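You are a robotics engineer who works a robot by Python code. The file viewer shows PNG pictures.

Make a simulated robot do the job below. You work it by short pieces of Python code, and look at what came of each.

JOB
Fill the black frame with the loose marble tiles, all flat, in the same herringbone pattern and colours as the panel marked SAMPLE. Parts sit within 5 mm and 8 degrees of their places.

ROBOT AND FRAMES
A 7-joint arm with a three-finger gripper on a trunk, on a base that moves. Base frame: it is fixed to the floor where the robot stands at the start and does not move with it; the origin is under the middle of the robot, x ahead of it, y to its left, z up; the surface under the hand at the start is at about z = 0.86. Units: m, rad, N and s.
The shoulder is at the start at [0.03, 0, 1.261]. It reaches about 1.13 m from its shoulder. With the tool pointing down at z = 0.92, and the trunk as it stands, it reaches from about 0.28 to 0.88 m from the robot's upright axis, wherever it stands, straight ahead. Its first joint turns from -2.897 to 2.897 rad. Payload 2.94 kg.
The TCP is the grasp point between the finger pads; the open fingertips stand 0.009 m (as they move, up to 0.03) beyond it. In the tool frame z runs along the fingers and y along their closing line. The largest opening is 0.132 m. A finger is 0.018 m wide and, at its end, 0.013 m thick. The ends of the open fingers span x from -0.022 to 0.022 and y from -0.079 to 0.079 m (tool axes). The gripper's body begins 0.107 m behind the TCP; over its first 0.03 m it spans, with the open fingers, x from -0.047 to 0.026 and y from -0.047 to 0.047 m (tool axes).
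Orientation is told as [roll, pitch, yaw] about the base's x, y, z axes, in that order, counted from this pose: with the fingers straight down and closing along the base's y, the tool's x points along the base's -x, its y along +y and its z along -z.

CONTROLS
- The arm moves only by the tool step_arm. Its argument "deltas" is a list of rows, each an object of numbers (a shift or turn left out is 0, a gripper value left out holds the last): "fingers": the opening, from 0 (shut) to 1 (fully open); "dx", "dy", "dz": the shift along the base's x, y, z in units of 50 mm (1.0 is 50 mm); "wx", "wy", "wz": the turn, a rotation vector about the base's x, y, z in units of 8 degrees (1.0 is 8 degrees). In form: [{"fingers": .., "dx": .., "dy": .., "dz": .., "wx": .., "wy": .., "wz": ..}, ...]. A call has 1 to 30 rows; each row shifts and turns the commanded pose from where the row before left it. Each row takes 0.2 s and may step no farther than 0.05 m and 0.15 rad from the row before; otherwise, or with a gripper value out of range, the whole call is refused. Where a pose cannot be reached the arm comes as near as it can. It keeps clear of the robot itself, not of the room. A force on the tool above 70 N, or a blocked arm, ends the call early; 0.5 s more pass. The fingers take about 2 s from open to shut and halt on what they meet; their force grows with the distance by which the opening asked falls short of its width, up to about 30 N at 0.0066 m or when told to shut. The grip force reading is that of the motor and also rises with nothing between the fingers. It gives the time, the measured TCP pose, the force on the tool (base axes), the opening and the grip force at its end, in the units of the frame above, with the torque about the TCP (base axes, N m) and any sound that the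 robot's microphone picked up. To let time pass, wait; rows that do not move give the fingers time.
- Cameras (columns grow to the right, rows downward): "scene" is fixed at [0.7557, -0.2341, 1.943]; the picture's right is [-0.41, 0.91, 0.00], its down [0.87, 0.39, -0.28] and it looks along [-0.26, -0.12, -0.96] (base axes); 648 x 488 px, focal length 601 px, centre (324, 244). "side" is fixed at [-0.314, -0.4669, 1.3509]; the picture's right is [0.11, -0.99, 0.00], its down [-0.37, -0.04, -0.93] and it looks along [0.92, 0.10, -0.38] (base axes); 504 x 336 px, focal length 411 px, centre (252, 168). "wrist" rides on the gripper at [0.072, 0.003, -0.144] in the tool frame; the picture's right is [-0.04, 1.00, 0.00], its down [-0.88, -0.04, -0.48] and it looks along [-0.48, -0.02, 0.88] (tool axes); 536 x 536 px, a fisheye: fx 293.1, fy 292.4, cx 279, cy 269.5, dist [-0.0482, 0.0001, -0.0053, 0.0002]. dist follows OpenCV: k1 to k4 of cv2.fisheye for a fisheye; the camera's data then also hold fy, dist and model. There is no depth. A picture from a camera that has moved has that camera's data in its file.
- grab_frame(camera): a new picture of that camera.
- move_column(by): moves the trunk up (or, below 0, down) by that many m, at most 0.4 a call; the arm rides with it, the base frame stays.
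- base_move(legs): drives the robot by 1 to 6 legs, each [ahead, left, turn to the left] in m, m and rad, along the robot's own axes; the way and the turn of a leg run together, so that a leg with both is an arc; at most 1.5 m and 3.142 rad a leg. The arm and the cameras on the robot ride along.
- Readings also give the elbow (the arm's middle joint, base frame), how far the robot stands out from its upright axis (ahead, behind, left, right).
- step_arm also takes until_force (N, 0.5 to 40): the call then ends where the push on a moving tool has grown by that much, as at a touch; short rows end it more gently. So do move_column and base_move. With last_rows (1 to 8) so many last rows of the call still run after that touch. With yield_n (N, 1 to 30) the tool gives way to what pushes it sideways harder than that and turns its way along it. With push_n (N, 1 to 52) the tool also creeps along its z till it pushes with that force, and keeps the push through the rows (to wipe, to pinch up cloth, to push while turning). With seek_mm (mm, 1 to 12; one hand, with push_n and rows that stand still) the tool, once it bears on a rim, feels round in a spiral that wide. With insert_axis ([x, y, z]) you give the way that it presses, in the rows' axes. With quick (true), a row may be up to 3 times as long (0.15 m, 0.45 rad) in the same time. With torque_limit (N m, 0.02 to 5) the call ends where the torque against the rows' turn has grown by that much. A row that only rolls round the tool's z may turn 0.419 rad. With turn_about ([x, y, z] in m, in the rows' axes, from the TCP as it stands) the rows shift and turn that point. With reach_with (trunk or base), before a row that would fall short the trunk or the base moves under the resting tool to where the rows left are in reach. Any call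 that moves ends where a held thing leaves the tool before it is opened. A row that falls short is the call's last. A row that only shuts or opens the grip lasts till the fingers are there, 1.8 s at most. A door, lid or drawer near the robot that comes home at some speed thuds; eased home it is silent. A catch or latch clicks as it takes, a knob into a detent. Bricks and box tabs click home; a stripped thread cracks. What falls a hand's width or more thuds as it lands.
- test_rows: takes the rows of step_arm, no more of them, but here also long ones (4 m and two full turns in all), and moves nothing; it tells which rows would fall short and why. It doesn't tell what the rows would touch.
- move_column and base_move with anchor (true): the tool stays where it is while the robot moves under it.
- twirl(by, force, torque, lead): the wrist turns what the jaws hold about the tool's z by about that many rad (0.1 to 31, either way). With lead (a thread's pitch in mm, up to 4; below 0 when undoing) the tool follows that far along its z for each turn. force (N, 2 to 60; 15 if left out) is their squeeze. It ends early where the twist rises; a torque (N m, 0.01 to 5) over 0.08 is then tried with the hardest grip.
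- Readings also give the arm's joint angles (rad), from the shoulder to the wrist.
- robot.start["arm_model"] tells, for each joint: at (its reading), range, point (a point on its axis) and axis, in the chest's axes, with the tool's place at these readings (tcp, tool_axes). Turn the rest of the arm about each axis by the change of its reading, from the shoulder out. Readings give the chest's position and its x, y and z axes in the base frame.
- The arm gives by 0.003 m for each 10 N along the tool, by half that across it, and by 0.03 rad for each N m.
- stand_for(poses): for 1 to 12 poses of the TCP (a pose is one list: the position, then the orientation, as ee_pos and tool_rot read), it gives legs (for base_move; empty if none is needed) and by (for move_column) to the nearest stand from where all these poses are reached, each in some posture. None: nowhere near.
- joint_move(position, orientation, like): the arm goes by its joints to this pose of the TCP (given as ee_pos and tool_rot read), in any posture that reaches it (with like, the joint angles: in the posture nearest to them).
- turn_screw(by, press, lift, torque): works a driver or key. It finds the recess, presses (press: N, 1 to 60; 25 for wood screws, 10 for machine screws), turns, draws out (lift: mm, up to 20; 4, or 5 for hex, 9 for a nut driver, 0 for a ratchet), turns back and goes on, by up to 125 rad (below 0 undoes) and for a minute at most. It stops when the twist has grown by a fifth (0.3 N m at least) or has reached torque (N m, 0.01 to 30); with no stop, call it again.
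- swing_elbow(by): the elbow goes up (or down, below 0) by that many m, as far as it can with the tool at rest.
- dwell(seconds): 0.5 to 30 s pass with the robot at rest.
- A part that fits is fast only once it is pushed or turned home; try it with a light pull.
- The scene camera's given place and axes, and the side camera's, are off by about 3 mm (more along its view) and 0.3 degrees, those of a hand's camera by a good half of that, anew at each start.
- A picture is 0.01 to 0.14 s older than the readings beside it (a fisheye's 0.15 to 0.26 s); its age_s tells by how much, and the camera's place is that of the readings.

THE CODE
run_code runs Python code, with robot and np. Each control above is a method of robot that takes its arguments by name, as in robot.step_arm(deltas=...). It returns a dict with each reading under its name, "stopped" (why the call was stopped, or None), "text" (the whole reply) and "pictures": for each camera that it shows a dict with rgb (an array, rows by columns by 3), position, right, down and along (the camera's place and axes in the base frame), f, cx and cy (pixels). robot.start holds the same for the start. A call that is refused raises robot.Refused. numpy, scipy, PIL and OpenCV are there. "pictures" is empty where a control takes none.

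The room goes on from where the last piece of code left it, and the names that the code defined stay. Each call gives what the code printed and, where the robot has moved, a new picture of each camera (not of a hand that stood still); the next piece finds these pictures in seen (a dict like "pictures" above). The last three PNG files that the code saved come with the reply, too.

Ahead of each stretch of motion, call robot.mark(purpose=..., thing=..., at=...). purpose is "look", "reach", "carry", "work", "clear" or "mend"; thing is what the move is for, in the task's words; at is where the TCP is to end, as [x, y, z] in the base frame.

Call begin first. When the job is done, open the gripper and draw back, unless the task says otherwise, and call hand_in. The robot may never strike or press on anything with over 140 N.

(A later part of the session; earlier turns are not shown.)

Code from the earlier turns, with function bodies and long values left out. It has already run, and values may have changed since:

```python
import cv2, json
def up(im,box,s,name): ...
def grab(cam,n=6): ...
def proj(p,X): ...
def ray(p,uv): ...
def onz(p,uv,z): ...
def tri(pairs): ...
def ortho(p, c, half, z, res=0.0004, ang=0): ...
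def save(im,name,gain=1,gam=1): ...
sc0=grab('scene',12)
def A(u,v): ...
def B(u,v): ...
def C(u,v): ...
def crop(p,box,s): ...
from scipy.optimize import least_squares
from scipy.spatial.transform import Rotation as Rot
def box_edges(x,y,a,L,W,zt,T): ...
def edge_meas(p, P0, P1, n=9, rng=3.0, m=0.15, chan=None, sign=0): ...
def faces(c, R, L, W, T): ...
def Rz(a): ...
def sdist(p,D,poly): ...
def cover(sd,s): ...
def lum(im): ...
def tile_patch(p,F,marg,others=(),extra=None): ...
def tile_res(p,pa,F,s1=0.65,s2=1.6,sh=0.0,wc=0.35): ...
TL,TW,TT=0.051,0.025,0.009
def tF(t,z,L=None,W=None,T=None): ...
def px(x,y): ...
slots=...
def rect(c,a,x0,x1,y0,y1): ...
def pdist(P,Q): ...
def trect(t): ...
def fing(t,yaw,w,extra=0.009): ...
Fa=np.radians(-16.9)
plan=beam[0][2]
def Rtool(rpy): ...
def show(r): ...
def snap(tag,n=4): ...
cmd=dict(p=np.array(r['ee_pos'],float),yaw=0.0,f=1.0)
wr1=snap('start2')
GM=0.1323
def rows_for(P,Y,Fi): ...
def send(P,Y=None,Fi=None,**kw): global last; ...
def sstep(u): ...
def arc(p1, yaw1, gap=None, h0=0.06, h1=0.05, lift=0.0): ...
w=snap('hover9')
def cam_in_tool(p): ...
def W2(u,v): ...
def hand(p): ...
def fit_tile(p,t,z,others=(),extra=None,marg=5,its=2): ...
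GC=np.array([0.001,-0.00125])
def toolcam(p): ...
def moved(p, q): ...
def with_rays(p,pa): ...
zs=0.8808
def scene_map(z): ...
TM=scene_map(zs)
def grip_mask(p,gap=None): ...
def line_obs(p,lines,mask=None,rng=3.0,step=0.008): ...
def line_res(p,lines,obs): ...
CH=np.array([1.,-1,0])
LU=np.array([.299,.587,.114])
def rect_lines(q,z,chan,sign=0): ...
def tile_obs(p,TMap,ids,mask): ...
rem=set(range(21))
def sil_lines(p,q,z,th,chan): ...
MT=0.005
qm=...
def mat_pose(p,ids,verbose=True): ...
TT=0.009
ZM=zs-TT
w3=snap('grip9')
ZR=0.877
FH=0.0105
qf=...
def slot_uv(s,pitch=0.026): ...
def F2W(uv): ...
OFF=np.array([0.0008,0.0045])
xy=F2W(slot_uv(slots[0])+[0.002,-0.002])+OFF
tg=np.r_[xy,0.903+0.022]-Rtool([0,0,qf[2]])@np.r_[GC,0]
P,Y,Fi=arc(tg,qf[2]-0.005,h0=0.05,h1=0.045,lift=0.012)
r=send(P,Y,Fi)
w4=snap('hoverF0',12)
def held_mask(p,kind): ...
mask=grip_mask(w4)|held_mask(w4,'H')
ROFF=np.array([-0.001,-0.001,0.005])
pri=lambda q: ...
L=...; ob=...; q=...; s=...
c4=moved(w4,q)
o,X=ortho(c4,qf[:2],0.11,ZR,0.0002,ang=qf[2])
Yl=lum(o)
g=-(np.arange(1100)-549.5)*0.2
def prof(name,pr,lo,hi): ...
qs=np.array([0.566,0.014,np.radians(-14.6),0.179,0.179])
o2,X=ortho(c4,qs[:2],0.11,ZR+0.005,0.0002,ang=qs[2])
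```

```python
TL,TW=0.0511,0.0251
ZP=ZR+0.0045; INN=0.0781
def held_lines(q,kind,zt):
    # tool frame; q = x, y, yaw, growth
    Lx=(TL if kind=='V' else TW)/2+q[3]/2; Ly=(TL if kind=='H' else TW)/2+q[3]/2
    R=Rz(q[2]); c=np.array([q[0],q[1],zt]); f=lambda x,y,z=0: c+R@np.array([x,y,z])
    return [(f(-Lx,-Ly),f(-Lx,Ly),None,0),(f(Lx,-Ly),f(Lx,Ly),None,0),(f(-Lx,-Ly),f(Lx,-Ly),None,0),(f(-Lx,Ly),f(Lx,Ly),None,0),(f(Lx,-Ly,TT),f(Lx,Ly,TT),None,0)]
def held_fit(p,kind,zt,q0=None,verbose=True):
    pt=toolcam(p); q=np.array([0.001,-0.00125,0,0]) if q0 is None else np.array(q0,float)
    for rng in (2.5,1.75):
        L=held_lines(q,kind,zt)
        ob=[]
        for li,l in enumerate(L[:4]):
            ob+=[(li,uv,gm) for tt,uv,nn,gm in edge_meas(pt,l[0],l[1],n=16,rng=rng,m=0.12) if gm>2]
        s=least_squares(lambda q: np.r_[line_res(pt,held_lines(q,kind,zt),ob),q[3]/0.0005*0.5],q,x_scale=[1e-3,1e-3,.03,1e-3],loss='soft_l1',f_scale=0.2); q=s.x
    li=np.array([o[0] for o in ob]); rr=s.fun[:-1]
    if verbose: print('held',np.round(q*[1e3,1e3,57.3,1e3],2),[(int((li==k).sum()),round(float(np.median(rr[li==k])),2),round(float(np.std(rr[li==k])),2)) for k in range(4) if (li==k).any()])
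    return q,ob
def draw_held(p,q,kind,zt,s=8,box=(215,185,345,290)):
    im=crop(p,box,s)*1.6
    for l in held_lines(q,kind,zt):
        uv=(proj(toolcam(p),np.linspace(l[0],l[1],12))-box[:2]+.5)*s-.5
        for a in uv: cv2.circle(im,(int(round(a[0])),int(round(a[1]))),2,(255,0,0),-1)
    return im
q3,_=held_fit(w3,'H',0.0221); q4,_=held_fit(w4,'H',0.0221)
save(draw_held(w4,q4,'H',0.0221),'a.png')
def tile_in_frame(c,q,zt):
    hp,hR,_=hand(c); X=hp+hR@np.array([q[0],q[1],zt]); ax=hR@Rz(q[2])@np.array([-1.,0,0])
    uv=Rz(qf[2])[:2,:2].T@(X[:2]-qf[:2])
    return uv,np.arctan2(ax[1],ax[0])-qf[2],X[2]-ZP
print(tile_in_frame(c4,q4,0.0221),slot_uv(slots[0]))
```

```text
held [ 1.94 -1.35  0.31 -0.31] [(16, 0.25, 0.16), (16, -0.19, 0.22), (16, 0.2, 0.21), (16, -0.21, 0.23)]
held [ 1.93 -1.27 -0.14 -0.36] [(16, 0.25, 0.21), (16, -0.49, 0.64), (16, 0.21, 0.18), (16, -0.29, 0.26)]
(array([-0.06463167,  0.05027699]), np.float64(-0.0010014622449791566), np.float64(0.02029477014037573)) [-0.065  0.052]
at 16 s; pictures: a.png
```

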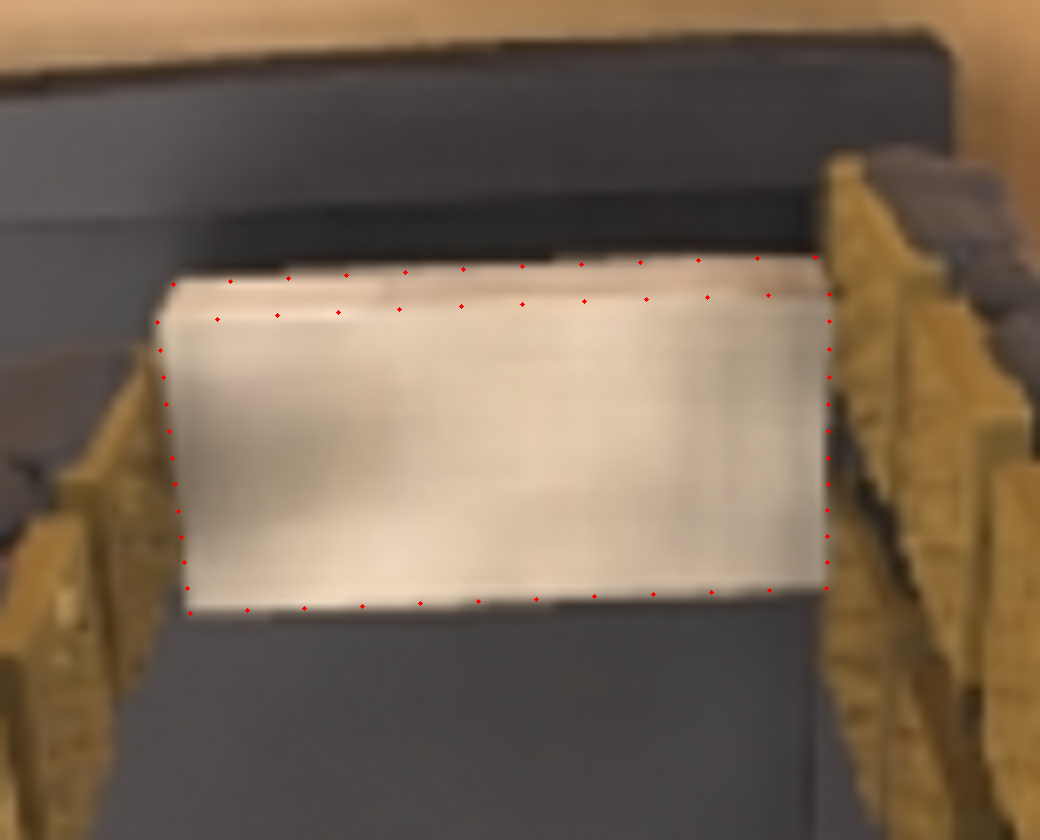

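```python
def held_lines(q,kind,zt):
    Lx=(TL if kind=='V' else TW)/2+q[3]/2; Ly=(TL if kind=='H' else TW)/2+q[4]/2
    R=Rz(q[2]); c=np.array([q[0],q[1],zt]); f=lambda x,y,z=0: c+R@np.array([x,y,z])
    return [(f(-Lx,-Ly),f(-Lx,Ly),None,0),(f(Lx,-Ly,TT),f(Lx,Ly,TT),None,0),(f(-Lx,-Ly),f(Lx,-Ly),None,0),(f(-Lx,Ly),f(Lx,Ly),None,0),(f(Lx,-Ly),f(Lx,Ly),None,0)]
def held_fit(p,kind,zt,q0=None,verbose=True,use=(0,1,2,3)):
    pt=toolcam(p); q=np.array([0.0015,-0.00125,0,0,0]) if q0 is None else np.array(q0,float)
    for rng in (2.25,1.5):
        L=held_lines(q,kind,zt); ob=[]
        for li in use:
            l=L[li]; ob+=[(li,uv,gm) for tt,uv,nn,gm in edge_meas(pt,l[0],l[1],n=20,rng=rng,m=0.1) if gm>2]
        s=least_squares(lambda q: np.r_[line_res(pt,held_lines(q,kind,zt),ob),q[3:]/0.0005*0.3],q,x_scale=[1e-3,1e-3,.03,1e-3,1e-3],loss='soft_l1',f_scale=0.2); q=s.x
    li=np.array([o[0] for o in ob]); rr=s.fun[:-2]
    if verbose: print('held',np.round(q*[1e3,1e3,57.3,1e3,1e3],2),[(int((li==k).sum()),round(float(np.std(rr[li==k])),2)) for k in use if (li==k).any()])
    return q,ob
q3,_=held_fit(w3,'H',0.0221); q4,_=held_fit(w4,'H',0.0221)
def frame_pose(p,kind=None,verbose=True,q0=None):
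    mask=grip_mask(p)
    if kind: mask=mask|held_mask(p,kind)
    q=np.array([0,-0.0045,0,0,0,0.004]) if q0 is None else q0
    for rng in (8,3,2):
        L=sil_lines(moved(p,q),qf,ZR,FH,LU)
        ob=line_obs(moved(p,q),L,mask,rng,step=0.003); ob=[o for o in ob if o[2]>3]
        s=least_squares(lambda q: np.r_[0.3*line_res(moved(p,q),L,ob),pri(q)],q,x_scale=1e-3,loss='soft_l1',f_scale=0.1); q=s.x
    c=moved(p,q); li=np.array([o[0] for o in ob])
    if verbose: print('frame',np.round(q*1e3,1),[int((li==k).sum()) for k in range(len(L))],np.std(line_res(c,L,ob)).round(2),hand(c)[0].round(4),hand(c)[2].round(4))
    return c
c4=frame_pose(w4,'H'); uv,da,h=tile_in_frame(c4,q4,0.0221); print(uv,da,h)
goal=slot_uv(slots[0])+[-0.0001,0.0001]
Rf=Rz(qf[2])[:2,:2]; c0=cmd['p'].copy()
d=Rf@(goal-uv); off=Rf@np.array([0.0012,-0.0012])
P=[c0+np.r_[(d+off)*0.7,-0.005],c0+np.r_[d+off,-(h-0.007)],c0+np.r_[d+off,-(h-0.003)],c0+np.r_[d+off*0.3,-(h-0.002)],c0+np.r_[d,-(h-0.0014)]]
P+=[P[-1]+[0,0,-0.0006*k] for k in range(1,8)]
Y=[cmd['yaw']-da]*len(P)
r=send(P,Y,until_force=2.0); print(r['text'])
w5=snap('down0',6); q5,_=held_fit(w5,'H',0.0221); c5=frame_pose(w5,'H'); print(tile_in_frame(c5,q5,0.0221))
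save(crop(w5,(200,170,360,300),7),'a.png',2.0,0.85)
```

```text
held [ 1.94 -1.36 -0.01  0.04 -0.6 ] [(20, 0.17), (20, 0.18), (20, 0.23), (20, 0.22)]
held [ 2.   -1.3  -0.    0.14 -0.61] [(20, 0.2), (20, 0.2), (20, 0.19), (20, 0.26)]
frame [-0.2 -5.2  0.1 -1.2 -2.3  4.7] [18, 59, 41, 35] 0.14 [ 0.4927 -0.14    0.9238] [ 2.000e-04 -1.000e-03 -2.962e-01]
[-0.06470146  0.05021713] -0.003419249448679884 0.02022278281331147
clock: 17.4
ee_pos: [0.4943, -0.1346, 0.9062]
tool_rot: [0.001, 0.001, -0.294]
force: [1.8, -0.7, 0.5]
wrist_torque: [0.0, -0.05, -0.02]
finger_gap: 0.0513
gripper_force: 8.4
joint angles: [-0.442, 0.496, 0.649, 1.464, 0.0, 0.527, 0.735]
elbow: [0.267, -0.2418, 1.5137]
joints allow a turn about the tool's z of: [2.269, -3.665]
trunk travel left (down, up): [-0.325, 0.215]
robot x, y, heading: [-0.0616, -0.3796, -0.002]
stands out: [0.618, 0.279, 0.307, 0.27]
chest position: [-0.0546, -0.3778, 1.2598]
chest axes: [[1.0, -0.0012, -0.0051], [0.0012, 1.0, -0.0029], [0.0051, 0.0029, 1.0]]
stopped in row 6: the force on the tool changed by as much as was asked; the commanded pose now lies on the row's line, as far along as the tool got
held [ 1.79 -1.29  0.12 -0.31 -0.56] [(20, 0.19), (20, 0.18), (20, 0.21), (20, 0.23)]
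frame [-0.3 -5.2  0.5 -0.8 -4.7  5. ] [21, 59, 42, 34] 0.16 [ 0.493  -0.1382  0.9052] [-0.     -0.0039 -0.2911]
(array([-0.06465484,  0.05194986]), np.float64(-0.0004384065287935668), np.float64(0.0016121470424405038))
at 17 s; pictures: scene, wrist, side, a.png
```

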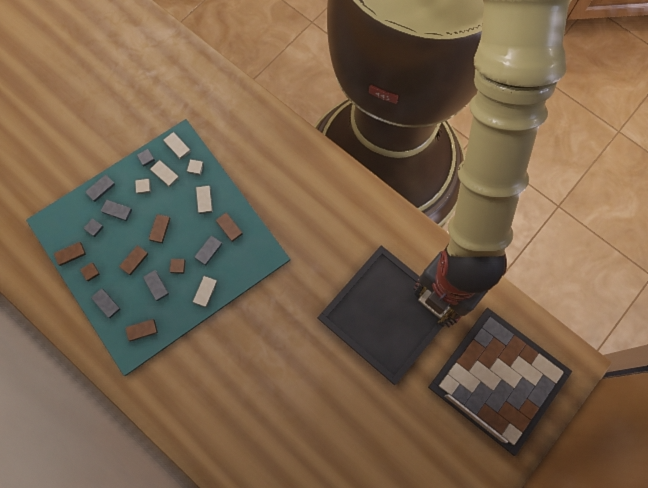

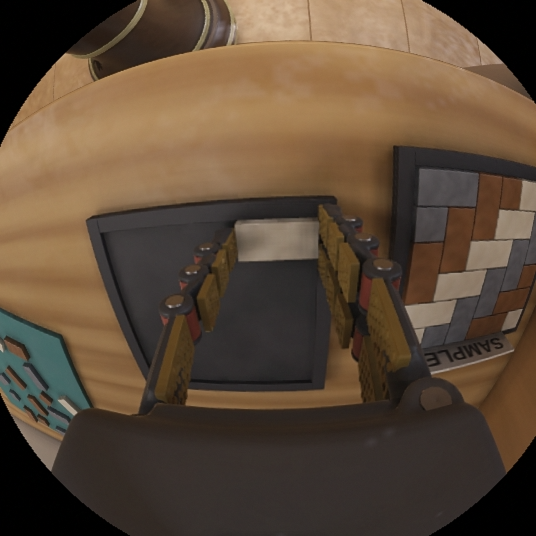

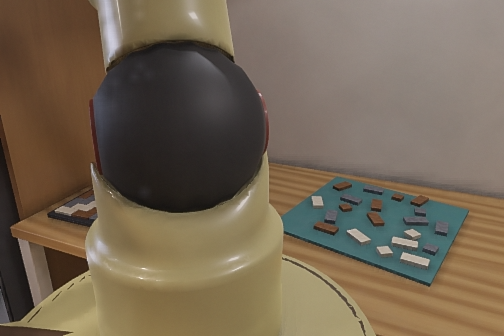

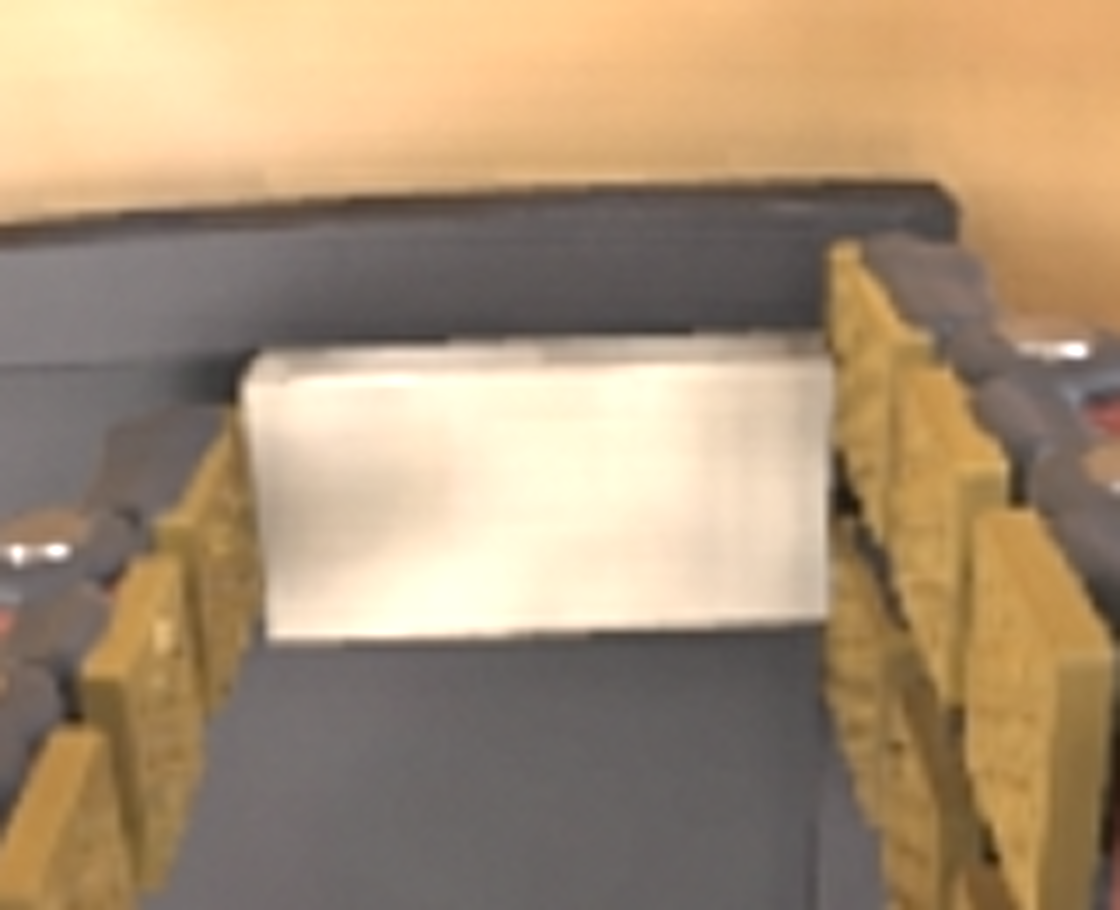

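```python
cmd['p']=P[4]+[0,0,-0.0002]
c0=cmd['p'].copy(); e=Rf@np.array([0.0005,0])
P=[c0+np.r_[e,-0.0006*k] for k in range(1,10)]
r=send(P,None,until_force=2.0); show(r); print(r['text'].splitlines()[-1])
w6=snap('down0b',6); q6,_=held_fit(w6,'H',0.0221,use=(0,4,2,3)); c6=frame_pose(w6,'H'); print(tile_in_frame(c6,q4,0.0221))
save(crop(w6,(200,170,360,300),7),'a.png',2.0,0.85)
```

```text
{'clock': 19.0, 'ee_pos': [0.4941, -0.1338, 0.9032], 'tool_rot': [0.001, 0.002, -0.293], 'force': [0.1, 0.0, 0.3], 'wrist_torque': [0.03, -0.03, 0.04], 'finger_gap': 0.0513, 'gripper_force': 8.6, 'stopped': "stopped in row 5: the force on the tool changed by as much as was asked; the commanded pose now lies on the row's line, as far along as the tool got"}
stopped in row 5: the force on the tool changed by as much as was asked; the commanded pose now lies on the row's line, as far along as the tool got
held [ 1.98 -1.29  0.26  0.08 -0.57] [(20, 0.2), (20, 0.19), (20, 0.26), (20, 0.23)]
frame [-1.2 -5.9 -0.2 -0.9 -3.4  4.6] [20, 59, 42, 34] 0.15 [ 0.4934 -0.1382  0.9037] [ 0.0006 -0.0025 -0.2891]
(array([-0.06450812,  0.05204548]), np.float64(0.003704581331411161), np.float64(4.793910732125983e-05))
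at 19 s; pictures: scene, wrist, side, a.png
```

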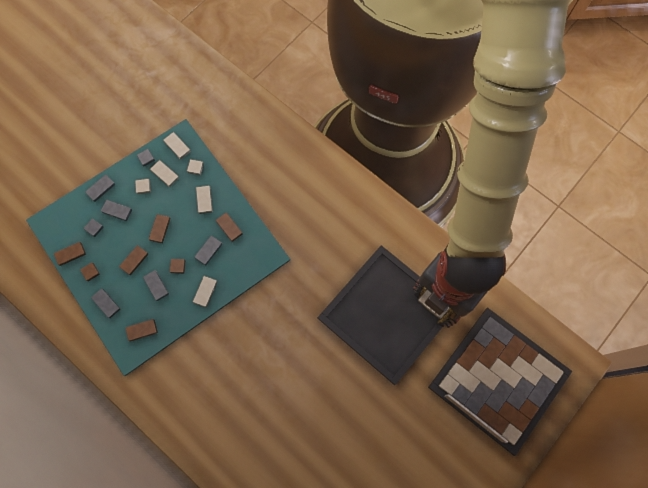

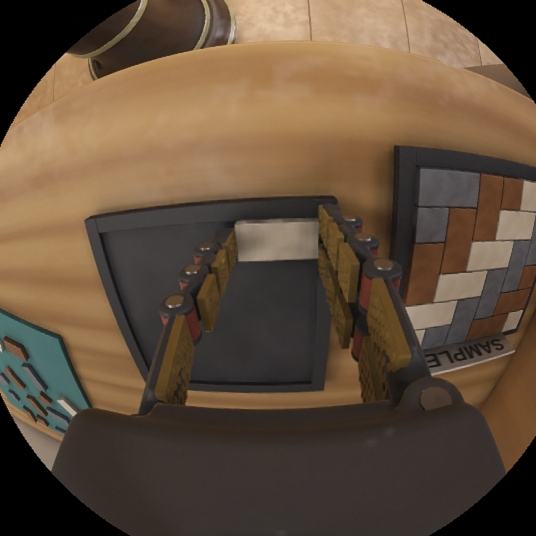

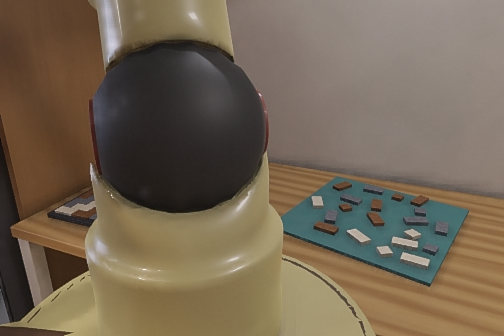

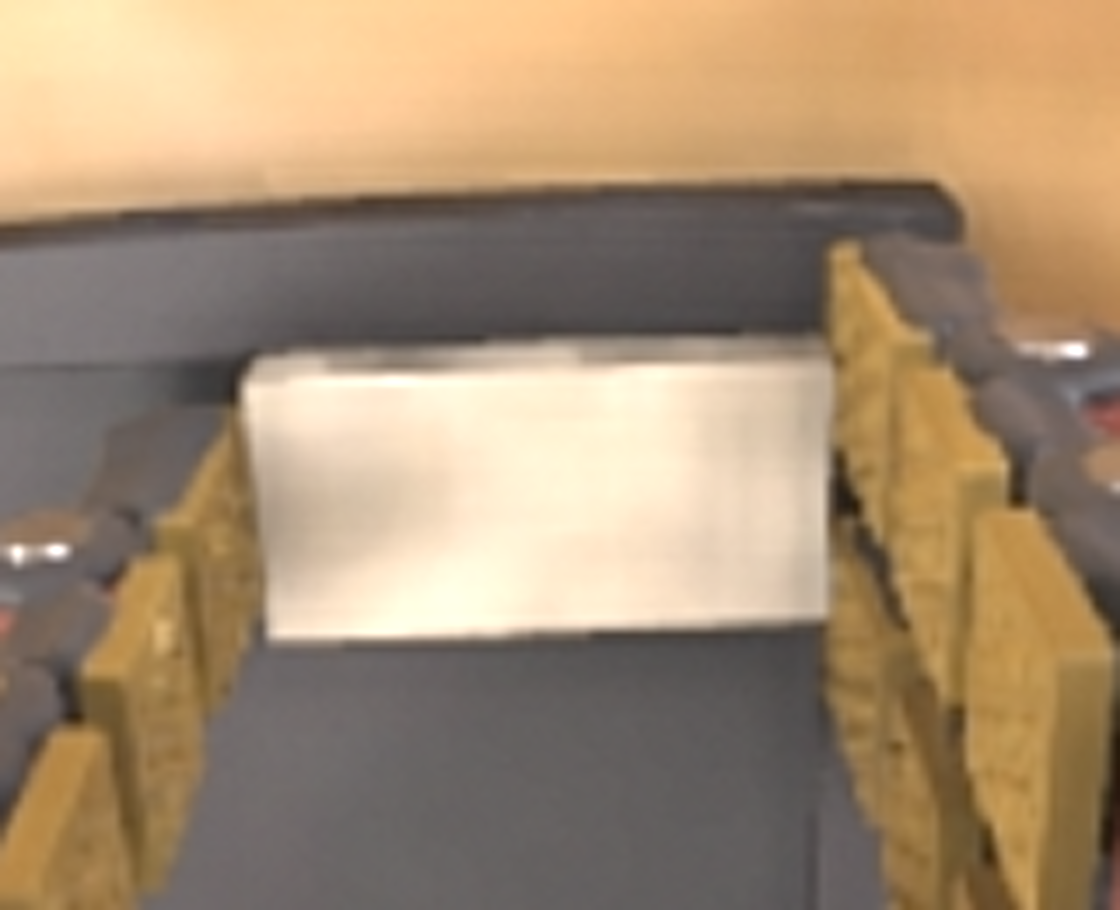

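```python
def sync(p):
    cmd['p']=(p['ee']+hand(p)[0])/2
OFF3=np.array([0.0006,0.005,0.0002]); YOFF=-0.004
ZG=0.0226   # tile top in the tool frame when gripped
def wid(kind): return TL if kind=='H' else TW
def gap_rise(gap): return 0.055*(1-np.sqrt(1-((gap-0.046)/0.11)**2))
def to_pick(k,release=None):
    i,yw,_=plan[k]; t=TM[i]; kind=slots[k][1]
    tg=np.array([t['x'],t['y'],zs+ZG+0.022])-Rtool([0,0,yw])@np.r_[GC,0]+OFF3
    name={'W':'white','G':'grey','B':'brown'}[t['c']]+(' square' if kind=='S' else '')+' marble tile'
    if release:
        robot.mark(purpose='clear',thing='marble tile just laid',at=[float(v) for v in cmd['p']+[0,0,0.012]])
        send([cmd['p'].copy()],None,[(release+0.006)/GM])
    robot.mark(purpose='reach',thing=name,at=[float(tg[0]),float(tg[1]),float(tg[2]-0.022)])
    P,Y,Fi=arc(tg,yw+YOFF,gap=wid(kind)+0.009,h0=0.05,h1=0.045,lift=0.013)
    r=send(P,Y,Fi); show(r)
    return snap(f'hoverM{k}')
sync(w6); rem.discard(9)
placed={0:(np.array([-0.0645,0.05205]),0.0037)}
wh=to_pick(1,release=TL)
c,ob,to=mat_pose(wh,list(rem)); print(hand(c)[0].round(4),hand(c)[2].round(4),cmd)
sc=grab('scene',6)
o,_=ortho(sc,qf[:2],0.11,ZP,0.0002,ang=qf[2]); save(o,'a.png',1.4,.8)
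save(crop(wh,(180,150,380,350),5),'b.png',1.5)
```

```text
{'clock': 23.2, 'ee_pos': [0.5688, -0.549, 0.926], 'tool_rot': [0.006, 0.003, -0.191], 'force': [0.1, 0.4, -0.1], 'wrist_torque': [-0.01, -0.02, -0.03], 'finger_gap': 0.0336, 'gripper_force': 0.1, 'stopped': None}
hoverM1 edges [ 0.7 -2.8 -0.1 -1.3 -1.5  5.5] 89 all [ 0.2 -3.6  0.2  1.8 -3.3  4.3] [3, 8, 10, 11, 12, 13, 14, 15, 16, 17, 18, 20] [  0.1  -0.4   0.   -0.    0.2  -0.3 -10.6  10.8   0.1  -0.   -0.1   0.1
  -0.2  -0.5   0.1  -0.3   0.1  -0.3  -0.1  -0.1  -0.   -0.1  -0.1   0.1]
[ 0.5675 -0.5522  0.9252] [ 0.0067 -0.0019 -0.1893] {'p': array([ 0.56834722, -0.54774386,  0.9256    ]), 'yaw': -0.18927070611783728, 'f': 0.25774754346182915}
at 23 s; pictures: scene, wrist, side, a.png, b.png
```

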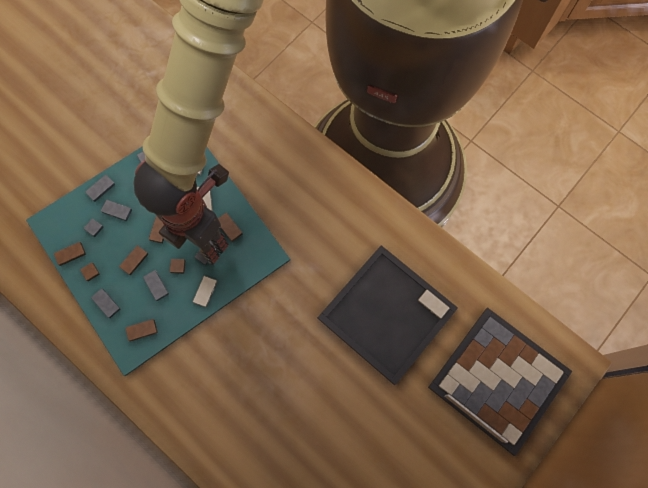

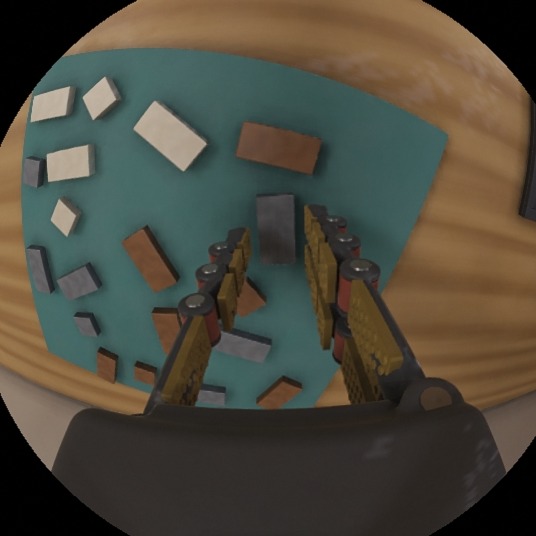

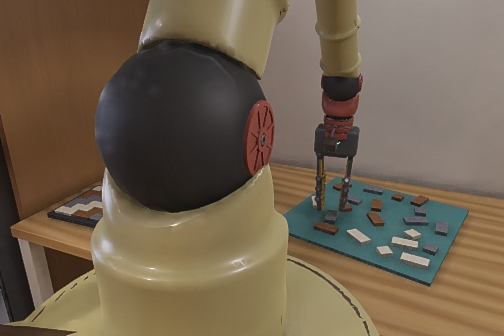

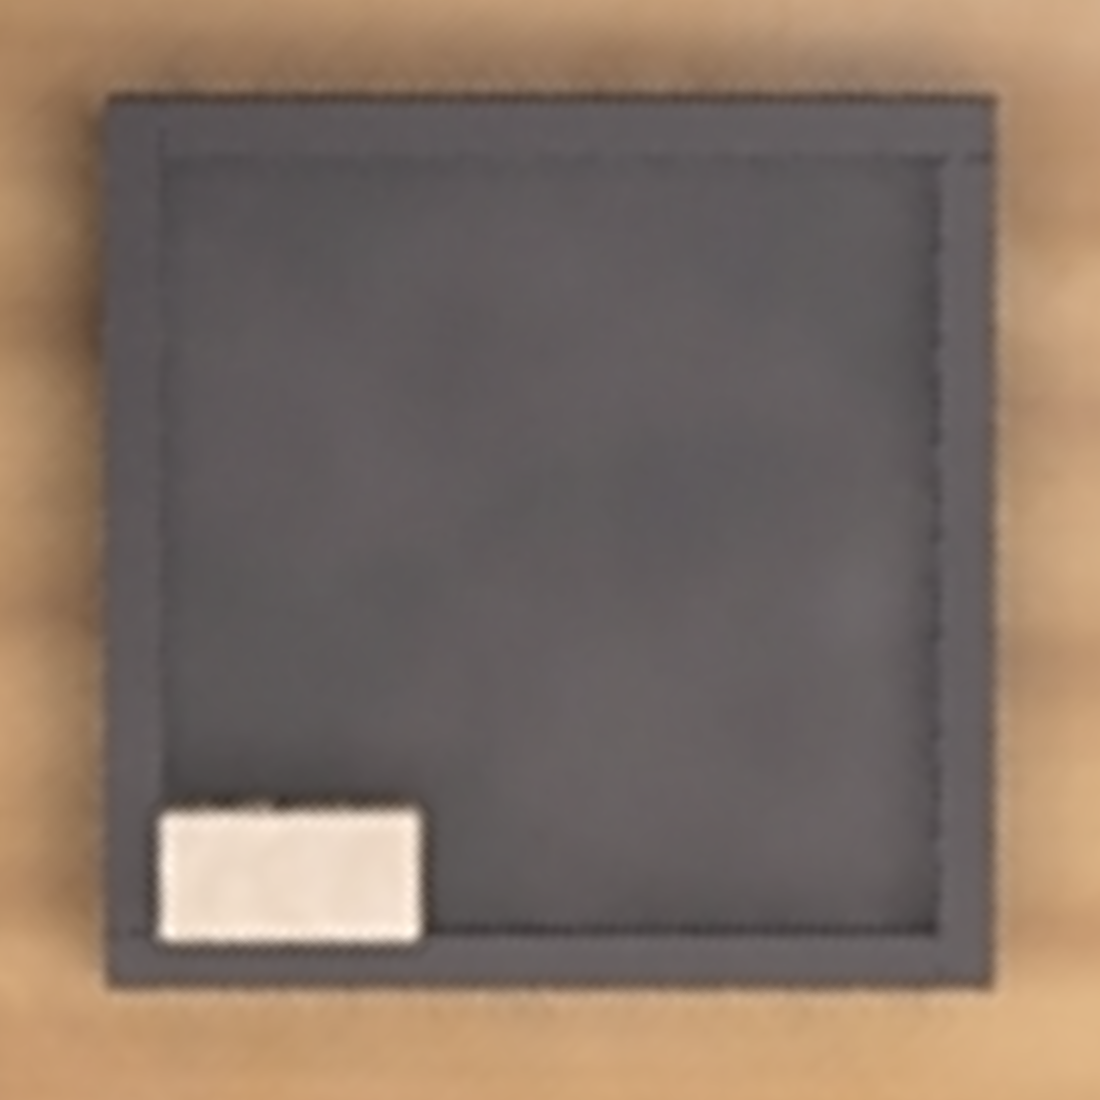

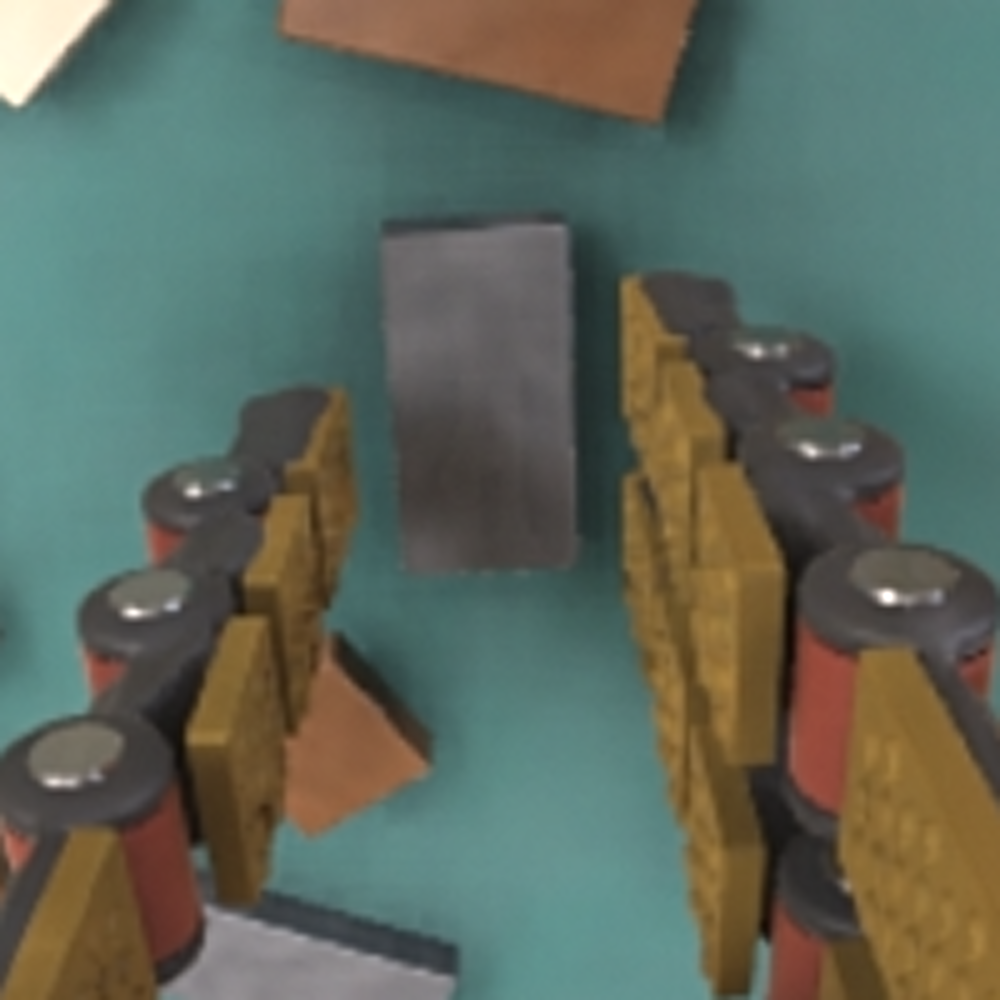

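```python
def xplane(p,x0,yc,zr=(-0.06,0.04),yh=0.016,res=0.0002):
    ys=np.arange(-yh,yh,res)+yc; zz=np.arange(zr[0],zr[1],res)
    Yg,Zg=np.meshgrid(ys,zz); uv=proj(toolcam(p),np.stack([np.full_like(Yg,x0),Yg,Zg],-1)).astype(np.float32)
    im=cv2.remap(p['rgb'],uv[...,0],uv[...,1],cv2.INTER_CUBIC)*1.9
    for z in np.arange(-0.05,0.04,0.01): im[int((z-zr[0])/res),:10]=(255,255,255)
    im[int((0.026-zr[0])/res),::4]=(255,0,0)
    return im
ps=[wr1,w,w4,wh]
a=np.hstack([xplane(p,0.0103,-0.00125-p['gap']/2-0.006) for p in ps]+[xplane(p,0.0233,-0.00125+p['gap']/2+0.006) for p in ps])
save(cv2.resize(a,None,fx=1.2,fy=1.6),'a.png')
# shift of the knuckle region between openings
for x0,sg in ((0.0103,-1),(0.0233,1)):
    ref=lum(xplane(w,x0,-0.00125+sg*(w['gap']/2+0.006)))[40:380,35:125].astype(np.float32)
    for p in (wr1,w4,wh):
        im=lum(xplane(p,x0,-0.00125+sg*(p['gap']/2+0.006),zr=(-0.09,0.05))).astype(np.float32)
        mt=cv2.matchTemplate(im,ref,cv2.TM_CCOEFF_NORMED); j=np.unravel_index(mt.argmax(),mt.shape)
        print(sg,p['gap'],'dz',(j[0]-190)*0.2,'dy',(j[1]-35)*0.2,mt.max().round(2))
```

```text
-1 0.1323 dz -21.8 dy 0.4 0.65
-1 0.0513 dz -0.4 dy 0.2 0.68
-1 0.0336 dz -0.6000000000000001 dy -0.4 0.74
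1 0.1323 dz -14.4 dy -0.8 0.61
1 0.0513 dz -0.2 dy 0.0 0.83
1 0.0336 dz -0.4 dy 0.6000000000000001 0.76
at 23 s; pictures: a.png
```

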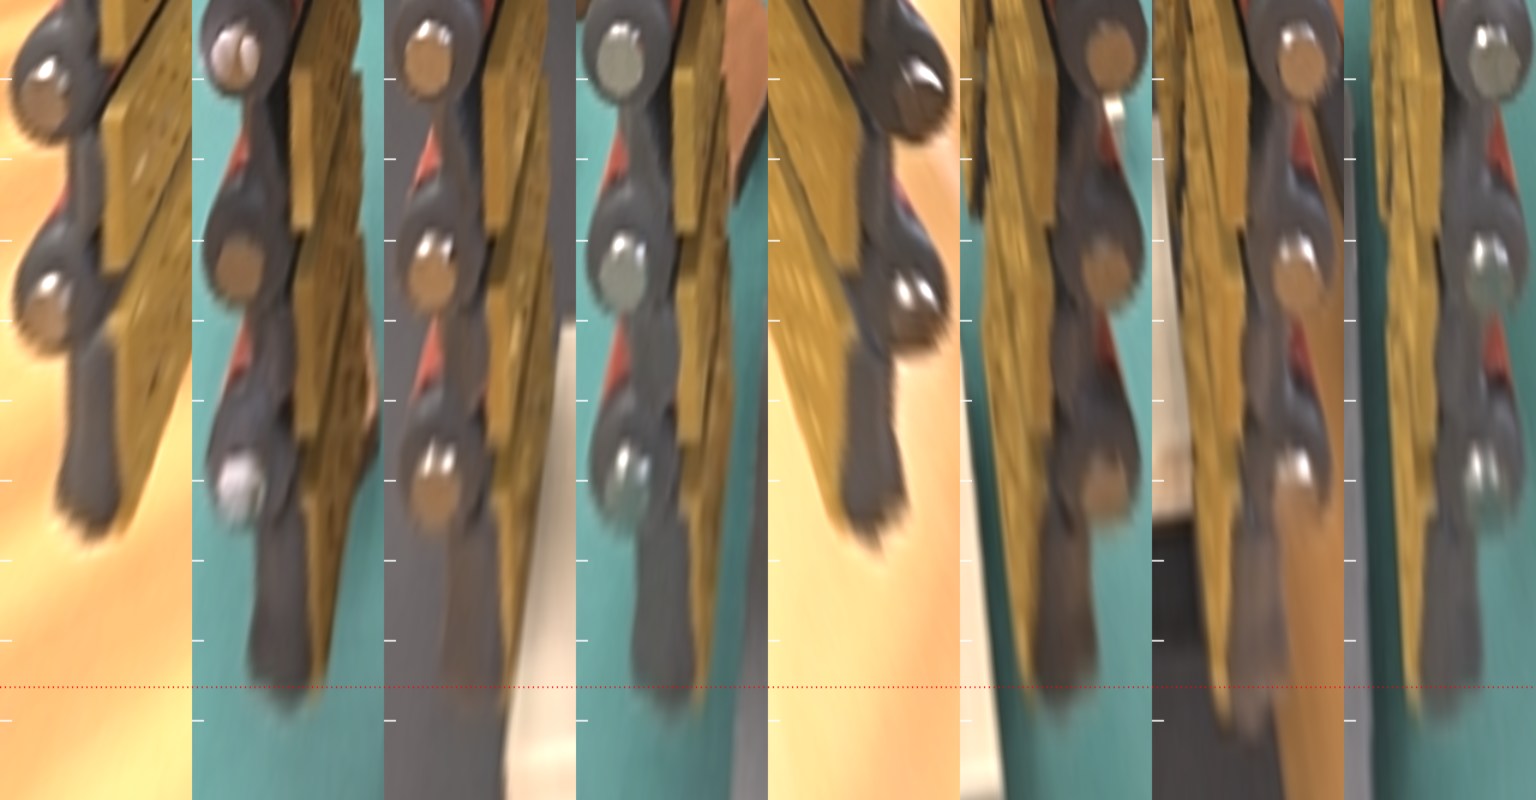

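```python
GC=np.array([0.0015,-0.0013])
def tip(gap): return 0.0263-0.8*0.055*(1-np.sqrt(1-((gap-0.050)/0.11)**2))
def mat_pose(p,ids,verbose=True):
    mask=grip_mask(p); q=np.array([0,-0.004,0,0,0,0.004]); L=sil_lines(moved(p,q),qm,ZM,MT,CH)
    pri=lambda q: np.r_[(q[:3]-[0,-0.004,0])/0.003,(q[3:]-ROFF)/0.002]*0.3
    for rng in (7,3):
        ob=line_obs(moved(p,q),L,mask,rng); ob=[o for o in ob if o[2]>3]
        s=least_squares(lambda q: np.r_[0.3*line_res(moved(p,q),L,ob),pri(q)],q,x_scale=1e-3,loss='soft_l1',f_scale=0.1); q=s.x
    c=moved(p,q); to=tile_obs(c,TM,ids,mask)
    to=[o for o in to if np.linalg.norm(proj(c,[TM[o[0]]['x'],TM[o[0]]['y'],zs])-o[1])<1.8]
    def f(q):
        c=moved(p,q)
        return np.r_[0.3*line_res(c,L,ob),np.ravel([proj(c,[TM[i]['x'],TM[i]['y'],zs])-uv for i,uv,_ in to]),pri(q)]
    s2=least_squares(f,q,x_scale=1e-3,loss='soft_l1',f_scale=0.3)
    if verbose: print(p['tag'],'edges',np.round(q*1e3,1),len(ob),'all',np.round(s2.x*1e3,1),len(to),np.std(s2.fun[len(ob):-6]).round(2) if to else '')
    return moved(p,s2.x),ob,to
def edge_tile(c,t,z,mask=None):
    q=np.array([t['x'],t['y'],t['a'],0.]); L0=TL if t['long'] else TW
    def lines(q):
        E,_=box_edges(q[0],q[1],q[2],L0+q[3],TW+q[3],z,0); out=[]
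        for a,b,n in E:
            d=np.array([0,0,-TT if (c['position']-a)@n>0 else 0]); out.append((a+d,b+d,CH,0))
        return out
    for rng in (3,2):
        ob=line_obs(c,lines(q),mask,rng,step=0.002); ob=[o for o in ob if o[2]>0.8]
        s=least_squares(lambda q: np.r_[line_res(c,lines(q),ob),q[3]/0.001],q,x_scale=[1e-3,1e-3,.03,1e-3],loss='soft_l1',f_scale=0.3); q=s.x
    return q,np.std(s.fun)
NAME={'W':'white','G':'grey','B':'brown'}
def nm(k): return NAME[slots[k][0]]+(' square' if slots[k][1]=='S' else '')+' marble tile'
HELD={}
def pick(k,wh,depth=0.0033):
    i,yw,_=plan[k]; t=TM[i]; kind=slots[k][1]; W_=wid(kind)
    c,ob,to=mat_pose(wh,list(rem)); hp,hR,he=hand(c)
    q,res=edge_tile(c,t,zs); dq=q[:3]-[t['x'],t['y'],t['a']]
    print('tile check',np.round(dq*[1e3,1e3,57.3],2),round(q[3]*1e3,2),round(res,2))
    assert np.abs(dq[:2]).max()<0.0015 and abs(dq[2])<0.06
    yw=yw+dq[2]*0.5; zg=tip(W_)-depth
    tg=np.array([t['x']+dq[0]/2,t['y']+dq[1]/2,zs])-Rot.from_euler('z',yw-he[2]).as_matrix()@hR@np.r_[GC,zg]
    d=tg-hp; dy=yw-he[2]; c0=cmd['p'].copy(); print('move',np.round(d*1e3,1),round(dy*57.3,2))
    assert np.abs(d[:2]).max()<0.006 and -0.03<d[2]<-0.012
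    fr=[(.6,.3),(1,.75),(1,1),(1,1),(1,1)]
    g_=(W_-0.003)/GM
    r=send([c0+d*[a,a,b] for a,b in fr],[cmd['yaw']+dy*a for a,b in fr],[cmd['f']]*3+[g_]*2); show(r)
    wg=snap(f'grip{k}'); rem.discard(i)
    c,ob,to=mat_pose(wg,list(rem)); hp2,hR2,_=hand(c)
    zt=(hR2.T@(np.array([t['x'],t['y'],zs])-hp2))[2]
    print('zt',round(zt*1e3,2),'aimed',round(zg*1e3,2))
    HELD[k]=dict(zt=0.6*zt+0.4*zg)
    assert abs(r['finger_gap']-W_)<0.002 and r['gripper_force']>4
    return wg
PITCH=0.02575; BIAS=np.array([0.0006,0.0001])
def goal_uv(k):
    s=slots[k]; u=-0.0652+(5-s[2])*PITCH; v=0.0652-s[3]*PITCH
    return np.array([u,v])
def carry(k):
    kind=slots[k][1]; zt=HELD[k]['zt']
    xy=F2W(goal_uv(k)+[0.0015,-0.0012])
    tg=np.r_[xy,ZP+zt+0.019]-Rtool([0,0,qf[2]])@np.r_[GC,0]+OFF3
    robot.mark(purpose='carry',thing=nm(k),at=[float(tg[0]),float(tg[1]),float(tg[2]-0.016)])
    P,Y,Fi=arc(tg,qf[2]-0.003,h0=0.05,h1=0.045,lift=0.013)
    r=send(P,Y,Fi); show(r)
    assert abs(r['finger_gap']-wid(kind))<0.002
    return snap(f'hoverF{k}',6)
wg=pick(1,wh); qg,_=held_fit(wg,'V',HELD[1]['zt'])
wf=carry(1); qh,_=held_fit(wf,'V',HELD[1]['zt']); cf=frame_pose(wf,'V'); print(tile_in_frame(cf,qh,HELD[1]['zt']),goal_uv(1))
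save(draw_held(wf,qh,'V',HELD[1]['zt'],s=7,box=(205,160,345,300)),'a.png')
o,_=ortho(cf,qf[:2],0.11,ZP,0.0002,ang=qf[2]); save(o,'b.png',1.8,.8)
```

```text
hoverM1 edges [ 0.7 -2.8 -0.  -1.1 -1.5  5.6] 89 all [ 0.1 -3.5  0.1  1.2 -3.   4.6] 11 0.15
tile check [ 0.36 -0.05 -0.2 ] 0.12 0.27
move [  0.9  -0.9 -22.5] 0.11
{'clock': 25.1, 'ee_pos': [0.5685, -0.5492, 0.9035], 'tool_rot': [0.001, 0.0, -0.189], 'force': [0.4, 0.8, 0.2], 'wrist_torque': [-0.03, -0.04, -0.01], 'finger_gap': 0.0254, 'gripper_force': 11.5, 'stopped': None}
grip1 edges [ 1.7 -1.6 -0.9  2.5 -0.6  4.4] 81 all [ 1.2 -2.6 -0.4  6.7 -1.6  3. ] 9 0.14
zt 22.95 aimed 21.86
held [ 1.49 -0.98 -0.32 -0.46  0.25] [(20, 0.28), (20, 0.31), (16, 0.6), (18, 0.46)]
{'clock': 28.6, 'ee_pos': [0.5336, -0.1351, 0.9238], 'tool_rot': [0.003, 0.005, -0.294], 'force': [-0.5, 0.3, 0.4], 'wrist_torque': [0.03, 0.01, 0.04], 'finger_gap': 0.0254, 'gripper_force': 11.8, 'stopped': None}
held [ 1.36 -1.17  0.33 -0.17  0.18] [(20, 0.31), (20, 0.18), (18, 0.4), (17, 0.49)]
frame [-0.6 -3.1 -0.1 -0.6 -2.1  4.9] [13, 59, 59, 21] 0.14 [ 0.5333 -0.1369  0.9235] [ 0.0035  0.0022 -0.288 ]
(array([-0.02617993,  0.0650783 ]), np.float64(-0.0011316807534025308), np.float64(0.01947281998876038)) [-0.026575  0.0652  ]
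at 29 s; pictures: scene, wrist, side, a.png, b.png
```

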